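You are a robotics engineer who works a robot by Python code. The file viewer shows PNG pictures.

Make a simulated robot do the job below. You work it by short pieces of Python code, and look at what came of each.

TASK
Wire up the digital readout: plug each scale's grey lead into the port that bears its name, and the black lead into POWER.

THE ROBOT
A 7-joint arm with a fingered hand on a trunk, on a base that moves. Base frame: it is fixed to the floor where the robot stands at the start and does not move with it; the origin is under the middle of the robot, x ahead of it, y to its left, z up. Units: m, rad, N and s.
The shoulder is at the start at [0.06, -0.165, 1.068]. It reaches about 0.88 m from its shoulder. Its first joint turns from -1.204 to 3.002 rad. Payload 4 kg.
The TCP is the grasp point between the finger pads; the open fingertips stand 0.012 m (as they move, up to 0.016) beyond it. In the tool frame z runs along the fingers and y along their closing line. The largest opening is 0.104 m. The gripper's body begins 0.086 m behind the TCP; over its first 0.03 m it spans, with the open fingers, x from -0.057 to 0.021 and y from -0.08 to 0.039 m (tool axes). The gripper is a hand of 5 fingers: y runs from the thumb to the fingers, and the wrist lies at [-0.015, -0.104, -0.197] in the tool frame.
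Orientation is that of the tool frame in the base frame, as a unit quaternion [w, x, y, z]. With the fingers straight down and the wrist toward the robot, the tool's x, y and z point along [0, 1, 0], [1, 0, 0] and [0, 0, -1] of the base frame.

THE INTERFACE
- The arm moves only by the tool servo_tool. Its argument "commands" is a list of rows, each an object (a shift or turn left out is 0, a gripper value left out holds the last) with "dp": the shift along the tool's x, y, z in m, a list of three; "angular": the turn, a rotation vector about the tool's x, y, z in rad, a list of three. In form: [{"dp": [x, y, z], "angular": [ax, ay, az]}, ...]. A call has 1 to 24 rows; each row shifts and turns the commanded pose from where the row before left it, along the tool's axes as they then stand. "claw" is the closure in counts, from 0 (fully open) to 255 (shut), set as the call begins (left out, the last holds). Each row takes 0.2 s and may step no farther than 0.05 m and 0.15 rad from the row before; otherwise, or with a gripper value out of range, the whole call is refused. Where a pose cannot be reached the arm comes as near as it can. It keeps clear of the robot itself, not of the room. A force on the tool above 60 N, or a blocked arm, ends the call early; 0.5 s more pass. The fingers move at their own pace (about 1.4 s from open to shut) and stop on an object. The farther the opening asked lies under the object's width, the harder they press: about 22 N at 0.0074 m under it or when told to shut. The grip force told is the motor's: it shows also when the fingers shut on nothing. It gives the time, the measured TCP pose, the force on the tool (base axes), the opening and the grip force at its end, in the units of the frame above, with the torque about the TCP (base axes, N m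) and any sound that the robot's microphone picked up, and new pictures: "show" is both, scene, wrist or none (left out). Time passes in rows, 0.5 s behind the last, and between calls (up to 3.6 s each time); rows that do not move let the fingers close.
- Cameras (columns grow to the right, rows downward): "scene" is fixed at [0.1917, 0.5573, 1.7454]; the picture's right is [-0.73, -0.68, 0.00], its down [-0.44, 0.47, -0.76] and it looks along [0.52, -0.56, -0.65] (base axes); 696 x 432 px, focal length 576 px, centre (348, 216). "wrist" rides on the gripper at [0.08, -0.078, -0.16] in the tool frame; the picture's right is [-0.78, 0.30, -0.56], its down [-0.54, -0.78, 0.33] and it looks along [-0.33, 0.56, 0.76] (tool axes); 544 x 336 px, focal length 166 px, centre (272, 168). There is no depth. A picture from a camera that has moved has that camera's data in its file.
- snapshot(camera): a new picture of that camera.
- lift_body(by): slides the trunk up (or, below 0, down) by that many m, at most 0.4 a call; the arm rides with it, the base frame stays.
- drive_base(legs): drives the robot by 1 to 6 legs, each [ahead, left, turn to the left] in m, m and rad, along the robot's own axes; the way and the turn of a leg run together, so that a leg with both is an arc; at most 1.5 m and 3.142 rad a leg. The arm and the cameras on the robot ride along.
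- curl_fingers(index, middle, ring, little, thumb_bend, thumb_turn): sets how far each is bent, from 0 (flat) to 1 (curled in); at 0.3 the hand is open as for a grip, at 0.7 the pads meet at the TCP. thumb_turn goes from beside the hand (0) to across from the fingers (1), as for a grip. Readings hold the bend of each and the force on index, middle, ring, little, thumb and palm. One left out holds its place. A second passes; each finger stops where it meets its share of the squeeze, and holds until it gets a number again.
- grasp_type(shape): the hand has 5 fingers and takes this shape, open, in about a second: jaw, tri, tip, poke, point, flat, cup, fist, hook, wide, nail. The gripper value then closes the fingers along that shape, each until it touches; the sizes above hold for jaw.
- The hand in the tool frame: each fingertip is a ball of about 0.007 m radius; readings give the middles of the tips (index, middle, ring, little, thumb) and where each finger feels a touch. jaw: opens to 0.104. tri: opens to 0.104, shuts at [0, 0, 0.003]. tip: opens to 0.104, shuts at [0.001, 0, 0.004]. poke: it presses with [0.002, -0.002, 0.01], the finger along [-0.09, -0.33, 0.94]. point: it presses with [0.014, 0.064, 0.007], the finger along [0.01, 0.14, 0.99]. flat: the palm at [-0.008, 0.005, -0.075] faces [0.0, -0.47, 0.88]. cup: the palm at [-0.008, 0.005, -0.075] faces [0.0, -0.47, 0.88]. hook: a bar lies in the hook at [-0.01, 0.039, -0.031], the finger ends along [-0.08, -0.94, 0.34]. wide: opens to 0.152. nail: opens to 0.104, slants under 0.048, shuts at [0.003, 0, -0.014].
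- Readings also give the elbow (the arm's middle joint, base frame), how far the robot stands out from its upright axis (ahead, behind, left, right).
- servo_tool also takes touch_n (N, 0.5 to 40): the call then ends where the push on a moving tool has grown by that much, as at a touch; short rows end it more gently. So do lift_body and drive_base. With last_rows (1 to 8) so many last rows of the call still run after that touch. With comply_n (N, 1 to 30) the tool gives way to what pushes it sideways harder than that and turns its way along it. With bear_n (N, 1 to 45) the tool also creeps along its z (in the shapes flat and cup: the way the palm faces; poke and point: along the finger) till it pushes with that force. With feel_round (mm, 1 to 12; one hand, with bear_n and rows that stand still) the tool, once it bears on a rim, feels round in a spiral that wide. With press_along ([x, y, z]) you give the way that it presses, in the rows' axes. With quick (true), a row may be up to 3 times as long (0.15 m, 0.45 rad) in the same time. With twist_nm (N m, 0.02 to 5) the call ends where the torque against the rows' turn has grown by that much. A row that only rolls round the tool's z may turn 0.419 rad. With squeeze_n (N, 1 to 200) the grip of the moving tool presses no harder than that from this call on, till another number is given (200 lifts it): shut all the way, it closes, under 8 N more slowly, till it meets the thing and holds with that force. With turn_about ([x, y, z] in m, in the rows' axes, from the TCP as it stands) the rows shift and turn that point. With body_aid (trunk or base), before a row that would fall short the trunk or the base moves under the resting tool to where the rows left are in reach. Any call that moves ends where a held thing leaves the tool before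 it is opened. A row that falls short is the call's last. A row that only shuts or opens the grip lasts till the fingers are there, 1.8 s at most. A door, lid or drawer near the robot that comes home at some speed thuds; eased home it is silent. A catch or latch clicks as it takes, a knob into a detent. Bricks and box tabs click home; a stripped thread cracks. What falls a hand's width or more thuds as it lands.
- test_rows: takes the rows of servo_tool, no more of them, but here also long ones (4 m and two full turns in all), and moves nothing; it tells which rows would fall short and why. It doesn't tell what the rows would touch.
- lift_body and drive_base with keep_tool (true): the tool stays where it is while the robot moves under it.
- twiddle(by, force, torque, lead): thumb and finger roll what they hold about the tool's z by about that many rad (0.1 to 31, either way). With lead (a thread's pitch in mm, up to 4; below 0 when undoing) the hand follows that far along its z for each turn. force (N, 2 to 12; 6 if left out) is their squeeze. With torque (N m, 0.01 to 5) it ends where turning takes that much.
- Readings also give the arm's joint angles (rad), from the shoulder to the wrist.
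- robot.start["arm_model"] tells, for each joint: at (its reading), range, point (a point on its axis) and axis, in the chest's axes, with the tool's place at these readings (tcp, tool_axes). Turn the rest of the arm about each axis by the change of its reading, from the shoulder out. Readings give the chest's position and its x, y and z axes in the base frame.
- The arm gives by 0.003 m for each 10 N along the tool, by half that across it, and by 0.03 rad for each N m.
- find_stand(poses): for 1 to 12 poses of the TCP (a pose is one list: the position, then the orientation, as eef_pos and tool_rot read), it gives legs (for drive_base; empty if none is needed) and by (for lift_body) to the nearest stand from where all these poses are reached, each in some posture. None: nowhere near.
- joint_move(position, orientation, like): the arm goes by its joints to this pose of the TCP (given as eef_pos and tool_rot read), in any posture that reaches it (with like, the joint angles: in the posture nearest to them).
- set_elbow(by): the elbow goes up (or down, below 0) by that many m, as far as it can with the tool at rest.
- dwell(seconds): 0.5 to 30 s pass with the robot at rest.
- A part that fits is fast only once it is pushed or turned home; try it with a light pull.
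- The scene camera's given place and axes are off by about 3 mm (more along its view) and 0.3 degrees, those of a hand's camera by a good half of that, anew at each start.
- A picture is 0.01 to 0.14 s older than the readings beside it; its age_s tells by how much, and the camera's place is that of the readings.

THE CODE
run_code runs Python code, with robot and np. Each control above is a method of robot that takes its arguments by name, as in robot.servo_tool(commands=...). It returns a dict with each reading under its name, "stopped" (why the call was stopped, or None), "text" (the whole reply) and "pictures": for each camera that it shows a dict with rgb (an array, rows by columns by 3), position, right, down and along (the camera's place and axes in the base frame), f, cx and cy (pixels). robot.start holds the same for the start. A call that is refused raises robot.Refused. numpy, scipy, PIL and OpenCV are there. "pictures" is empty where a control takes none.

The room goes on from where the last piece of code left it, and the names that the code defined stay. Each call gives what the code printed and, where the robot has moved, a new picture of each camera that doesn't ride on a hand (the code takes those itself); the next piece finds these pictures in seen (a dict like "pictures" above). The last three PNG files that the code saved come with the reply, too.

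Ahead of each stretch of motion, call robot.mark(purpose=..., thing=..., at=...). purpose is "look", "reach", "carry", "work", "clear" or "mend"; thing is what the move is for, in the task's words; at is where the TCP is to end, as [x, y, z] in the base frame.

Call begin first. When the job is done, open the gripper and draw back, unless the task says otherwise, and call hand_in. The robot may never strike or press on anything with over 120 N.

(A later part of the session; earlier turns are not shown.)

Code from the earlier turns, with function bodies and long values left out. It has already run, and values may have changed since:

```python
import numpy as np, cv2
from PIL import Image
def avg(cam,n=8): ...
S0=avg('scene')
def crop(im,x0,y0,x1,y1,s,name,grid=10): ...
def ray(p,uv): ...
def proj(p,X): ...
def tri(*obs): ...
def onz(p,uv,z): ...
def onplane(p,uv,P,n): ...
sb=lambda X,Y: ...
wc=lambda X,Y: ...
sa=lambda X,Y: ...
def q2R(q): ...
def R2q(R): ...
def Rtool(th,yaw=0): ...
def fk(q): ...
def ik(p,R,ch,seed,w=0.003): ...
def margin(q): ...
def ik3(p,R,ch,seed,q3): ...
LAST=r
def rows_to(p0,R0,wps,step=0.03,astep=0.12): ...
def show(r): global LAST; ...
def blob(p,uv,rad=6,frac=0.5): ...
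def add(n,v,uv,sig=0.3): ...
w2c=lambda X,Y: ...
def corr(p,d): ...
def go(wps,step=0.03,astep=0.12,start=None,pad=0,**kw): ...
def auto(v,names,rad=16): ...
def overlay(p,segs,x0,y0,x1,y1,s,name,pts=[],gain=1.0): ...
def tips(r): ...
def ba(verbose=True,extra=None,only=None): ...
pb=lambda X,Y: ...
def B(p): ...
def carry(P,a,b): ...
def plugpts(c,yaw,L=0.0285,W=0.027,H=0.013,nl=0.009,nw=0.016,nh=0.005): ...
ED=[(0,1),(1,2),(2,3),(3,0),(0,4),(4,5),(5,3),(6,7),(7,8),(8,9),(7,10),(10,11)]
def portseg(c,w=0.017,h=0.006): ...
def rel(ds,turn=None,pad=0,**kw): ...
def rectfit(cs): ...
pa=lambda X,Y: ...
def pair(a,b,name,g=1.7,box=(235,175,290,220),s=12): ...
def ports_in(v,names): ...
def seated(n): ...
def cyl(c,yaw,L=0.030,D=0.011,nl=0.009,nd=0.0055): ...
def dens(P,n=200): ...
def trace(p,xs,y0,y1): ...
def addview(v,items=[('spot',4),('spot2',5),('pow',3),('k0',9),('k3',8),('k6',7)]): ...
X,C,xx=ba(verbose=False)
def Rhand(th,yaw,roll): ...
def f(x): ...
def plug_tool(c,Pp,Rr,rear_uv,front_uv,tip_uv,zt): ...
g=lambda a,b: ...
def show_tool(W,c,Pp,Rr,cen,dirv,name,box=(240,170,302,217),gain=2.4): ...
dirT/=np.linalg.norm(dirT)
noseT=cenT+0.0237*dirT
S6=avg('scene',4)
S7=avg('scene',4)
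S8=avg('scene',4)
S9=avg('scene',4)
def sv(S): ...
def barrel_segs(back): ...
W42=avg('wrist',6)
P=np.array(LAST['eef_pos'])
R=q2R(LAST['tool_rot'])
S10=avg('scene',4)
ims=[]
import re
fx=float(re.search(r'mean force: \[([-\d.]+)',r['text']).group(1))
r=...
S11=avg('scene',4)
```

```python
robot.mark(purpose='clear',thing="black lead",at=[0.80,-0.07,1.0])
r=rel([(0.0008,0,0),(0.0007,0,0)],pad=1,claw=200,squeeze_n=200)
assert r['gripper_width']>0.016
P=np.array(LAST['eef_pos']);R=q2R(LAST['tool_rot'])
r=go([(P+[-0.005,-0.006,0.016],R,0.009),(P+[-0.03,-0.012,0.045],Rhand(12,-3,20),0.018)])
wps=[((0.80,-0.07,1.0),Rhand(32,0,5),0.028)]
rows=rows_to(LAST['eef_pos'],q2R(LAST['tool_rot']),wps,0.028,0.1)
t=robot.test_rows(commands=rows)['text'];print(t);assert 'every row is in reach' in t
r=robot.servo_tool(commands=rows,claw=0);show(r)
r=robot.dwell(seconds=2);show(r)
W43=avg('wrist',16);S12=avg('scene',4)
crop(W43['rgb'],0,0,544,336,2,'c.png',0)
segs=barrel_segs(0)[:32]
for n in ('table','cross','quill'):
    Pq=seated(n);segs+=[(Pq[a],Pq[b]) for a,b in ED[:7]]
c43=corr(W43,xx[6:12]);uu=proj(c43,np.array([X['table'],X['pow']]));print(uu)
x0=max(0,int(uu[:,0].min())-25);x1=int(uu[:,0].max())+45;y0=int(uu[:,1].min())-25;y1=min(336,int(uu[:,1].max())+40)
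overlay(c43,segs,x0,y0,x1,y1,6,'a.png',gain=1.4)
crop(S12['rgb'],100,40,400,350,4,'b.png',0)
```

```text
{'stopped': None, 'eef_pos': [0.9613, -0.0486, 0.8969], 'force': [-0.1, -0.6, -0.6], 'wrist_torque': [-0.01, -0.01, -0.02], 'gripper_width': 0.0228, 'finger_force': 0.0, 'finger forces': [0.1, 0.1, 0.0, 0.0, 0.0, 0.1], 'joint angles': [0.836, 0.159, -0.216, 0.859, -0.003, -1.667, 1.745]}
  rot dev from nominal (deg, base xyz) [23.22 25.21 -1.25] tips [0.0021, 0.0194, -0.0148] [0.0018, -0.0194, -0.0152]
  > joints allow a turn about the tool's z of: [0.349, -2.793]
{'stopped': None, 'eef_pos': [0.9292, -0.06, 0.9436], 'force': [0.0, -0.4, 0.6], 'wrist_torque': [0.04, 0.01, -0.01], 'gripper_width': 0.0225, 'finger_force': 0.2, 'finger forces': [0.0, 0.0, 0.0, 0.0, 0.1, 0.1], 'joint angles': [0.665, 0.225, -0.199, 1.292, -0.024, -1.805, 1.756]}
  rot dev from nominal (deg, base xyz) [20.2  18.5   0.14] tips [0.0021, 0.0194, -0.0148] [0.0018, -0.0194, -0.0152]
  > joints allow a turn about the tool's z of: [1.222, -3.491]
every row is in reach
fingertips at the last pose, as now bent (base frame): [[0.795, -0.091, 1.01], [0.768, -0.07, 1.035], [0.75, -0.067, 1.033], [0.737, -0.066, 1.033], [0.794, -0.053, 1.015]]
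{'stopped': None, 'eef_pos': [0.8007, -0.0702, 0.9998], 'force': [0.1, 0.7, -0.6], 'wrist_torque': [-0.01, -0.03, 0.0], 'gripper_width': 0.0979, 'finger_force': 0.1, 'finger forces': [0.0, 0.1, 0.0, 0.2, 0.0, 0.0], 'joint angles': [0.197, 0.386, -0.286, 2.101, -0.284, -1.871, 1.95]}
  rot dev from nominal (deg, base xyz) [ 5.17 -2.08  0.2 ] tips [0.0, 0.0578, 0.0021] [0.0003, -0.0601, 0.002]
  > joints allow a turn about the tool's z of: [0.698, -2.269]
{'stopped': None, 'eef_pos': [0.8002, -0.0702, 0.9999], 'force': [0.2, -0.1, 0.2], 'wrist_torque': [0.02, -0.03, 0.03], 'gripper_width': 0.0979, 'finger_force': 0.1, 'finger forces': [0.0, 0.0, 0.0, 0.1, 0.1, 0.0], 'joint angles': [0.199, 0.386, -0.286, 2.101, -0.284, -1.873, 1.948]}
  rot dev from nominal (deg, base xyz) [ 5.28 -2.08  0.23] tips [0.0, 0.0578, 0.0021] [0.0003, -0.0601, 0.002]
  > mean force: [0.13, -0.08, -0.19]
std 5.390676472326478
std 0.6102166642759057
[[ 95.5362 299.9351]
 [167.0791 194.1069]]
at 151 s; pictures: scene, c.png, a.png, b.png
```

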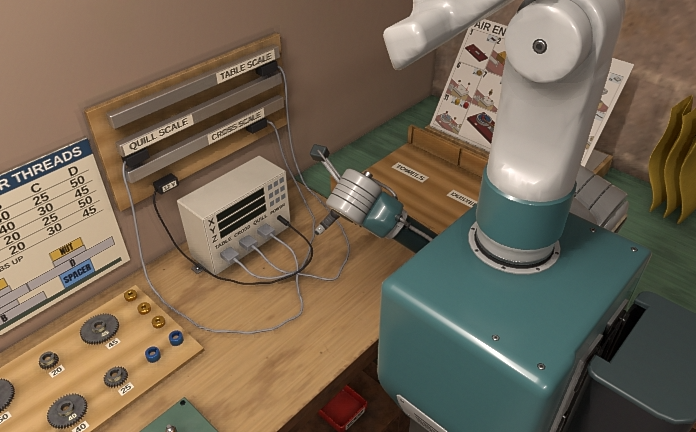

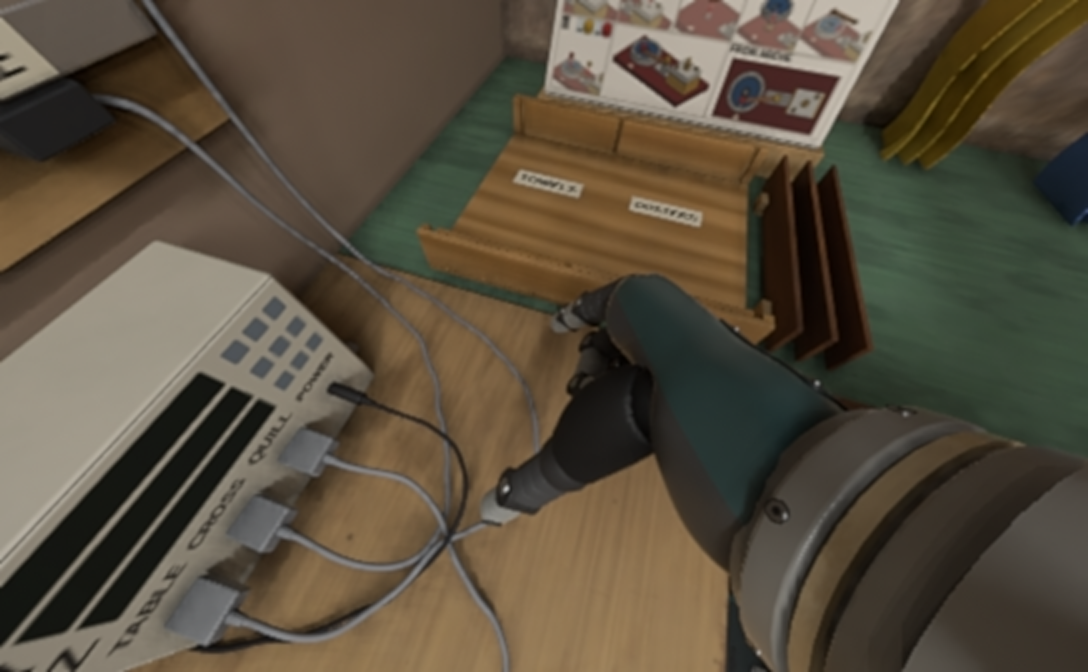

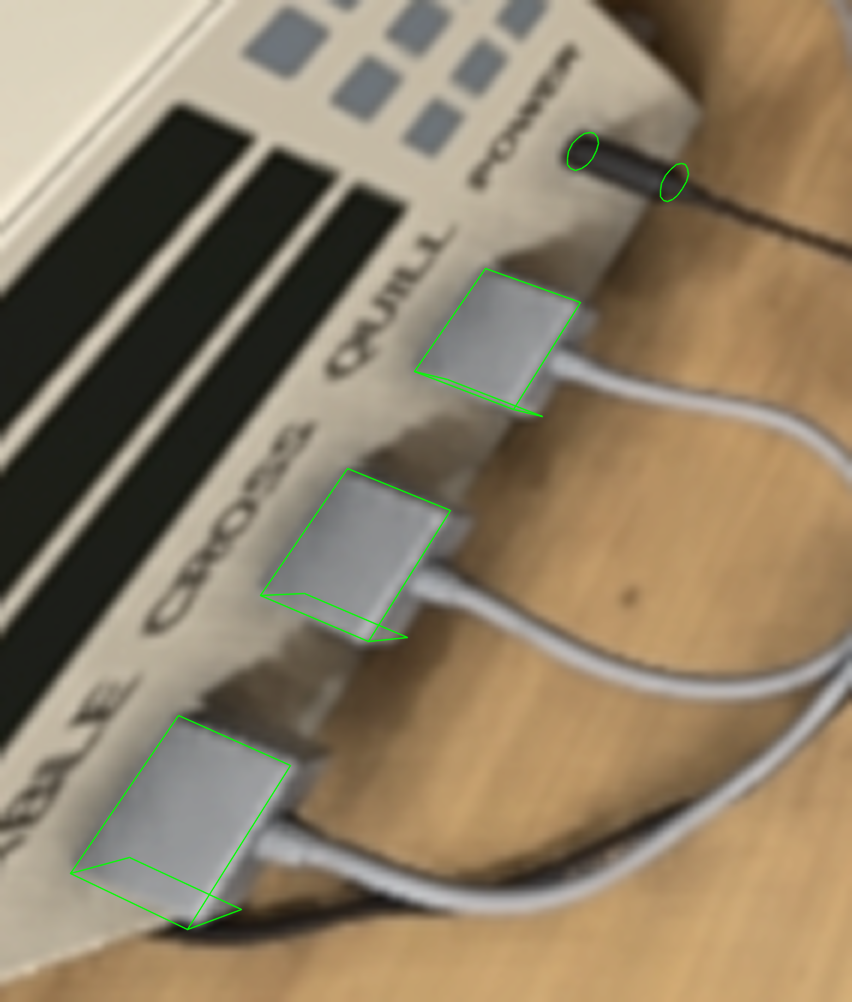

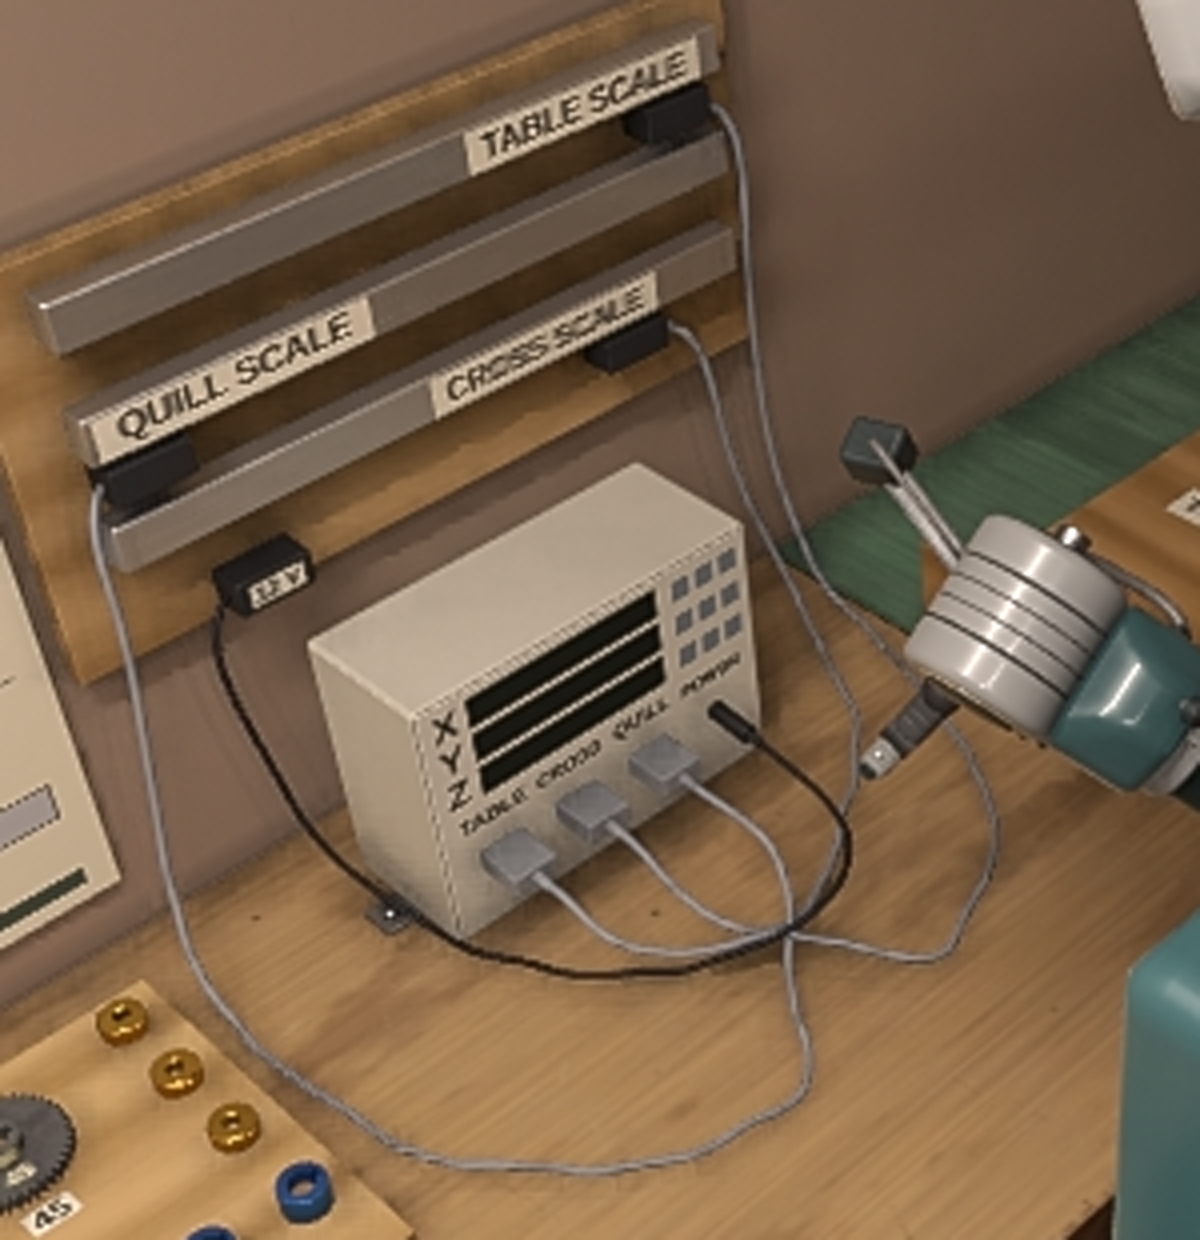

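```python
a=S0['rgb'].astype(float);b=S12['rgb'].astype(float);b*=np.median(a[:,:200])/np.median(b[:,:200])
d=np.clip(np.abs(a-b).max(2)*3,0,255).astype(np.uint8)
Image.fromarray(cv2.resize(d,None,fx=1.6,fy=1.6)).save('a.png')
```

```text
at 151 s; pictures: a.png
```

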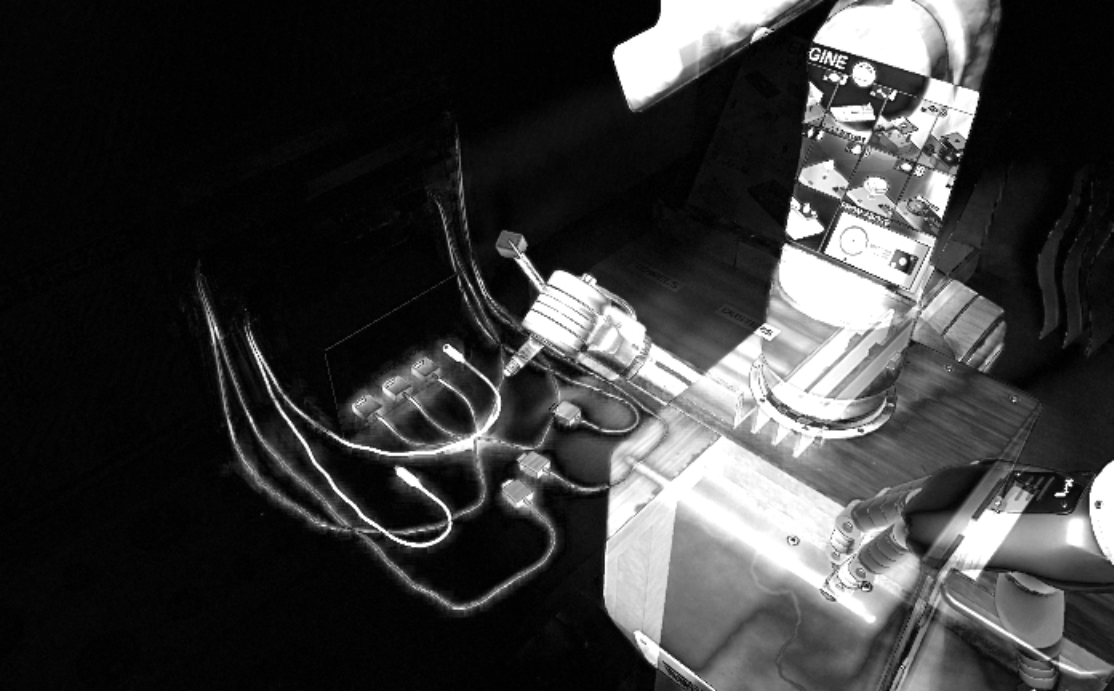

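Request:
hand_in()

```text
Handed in.
```

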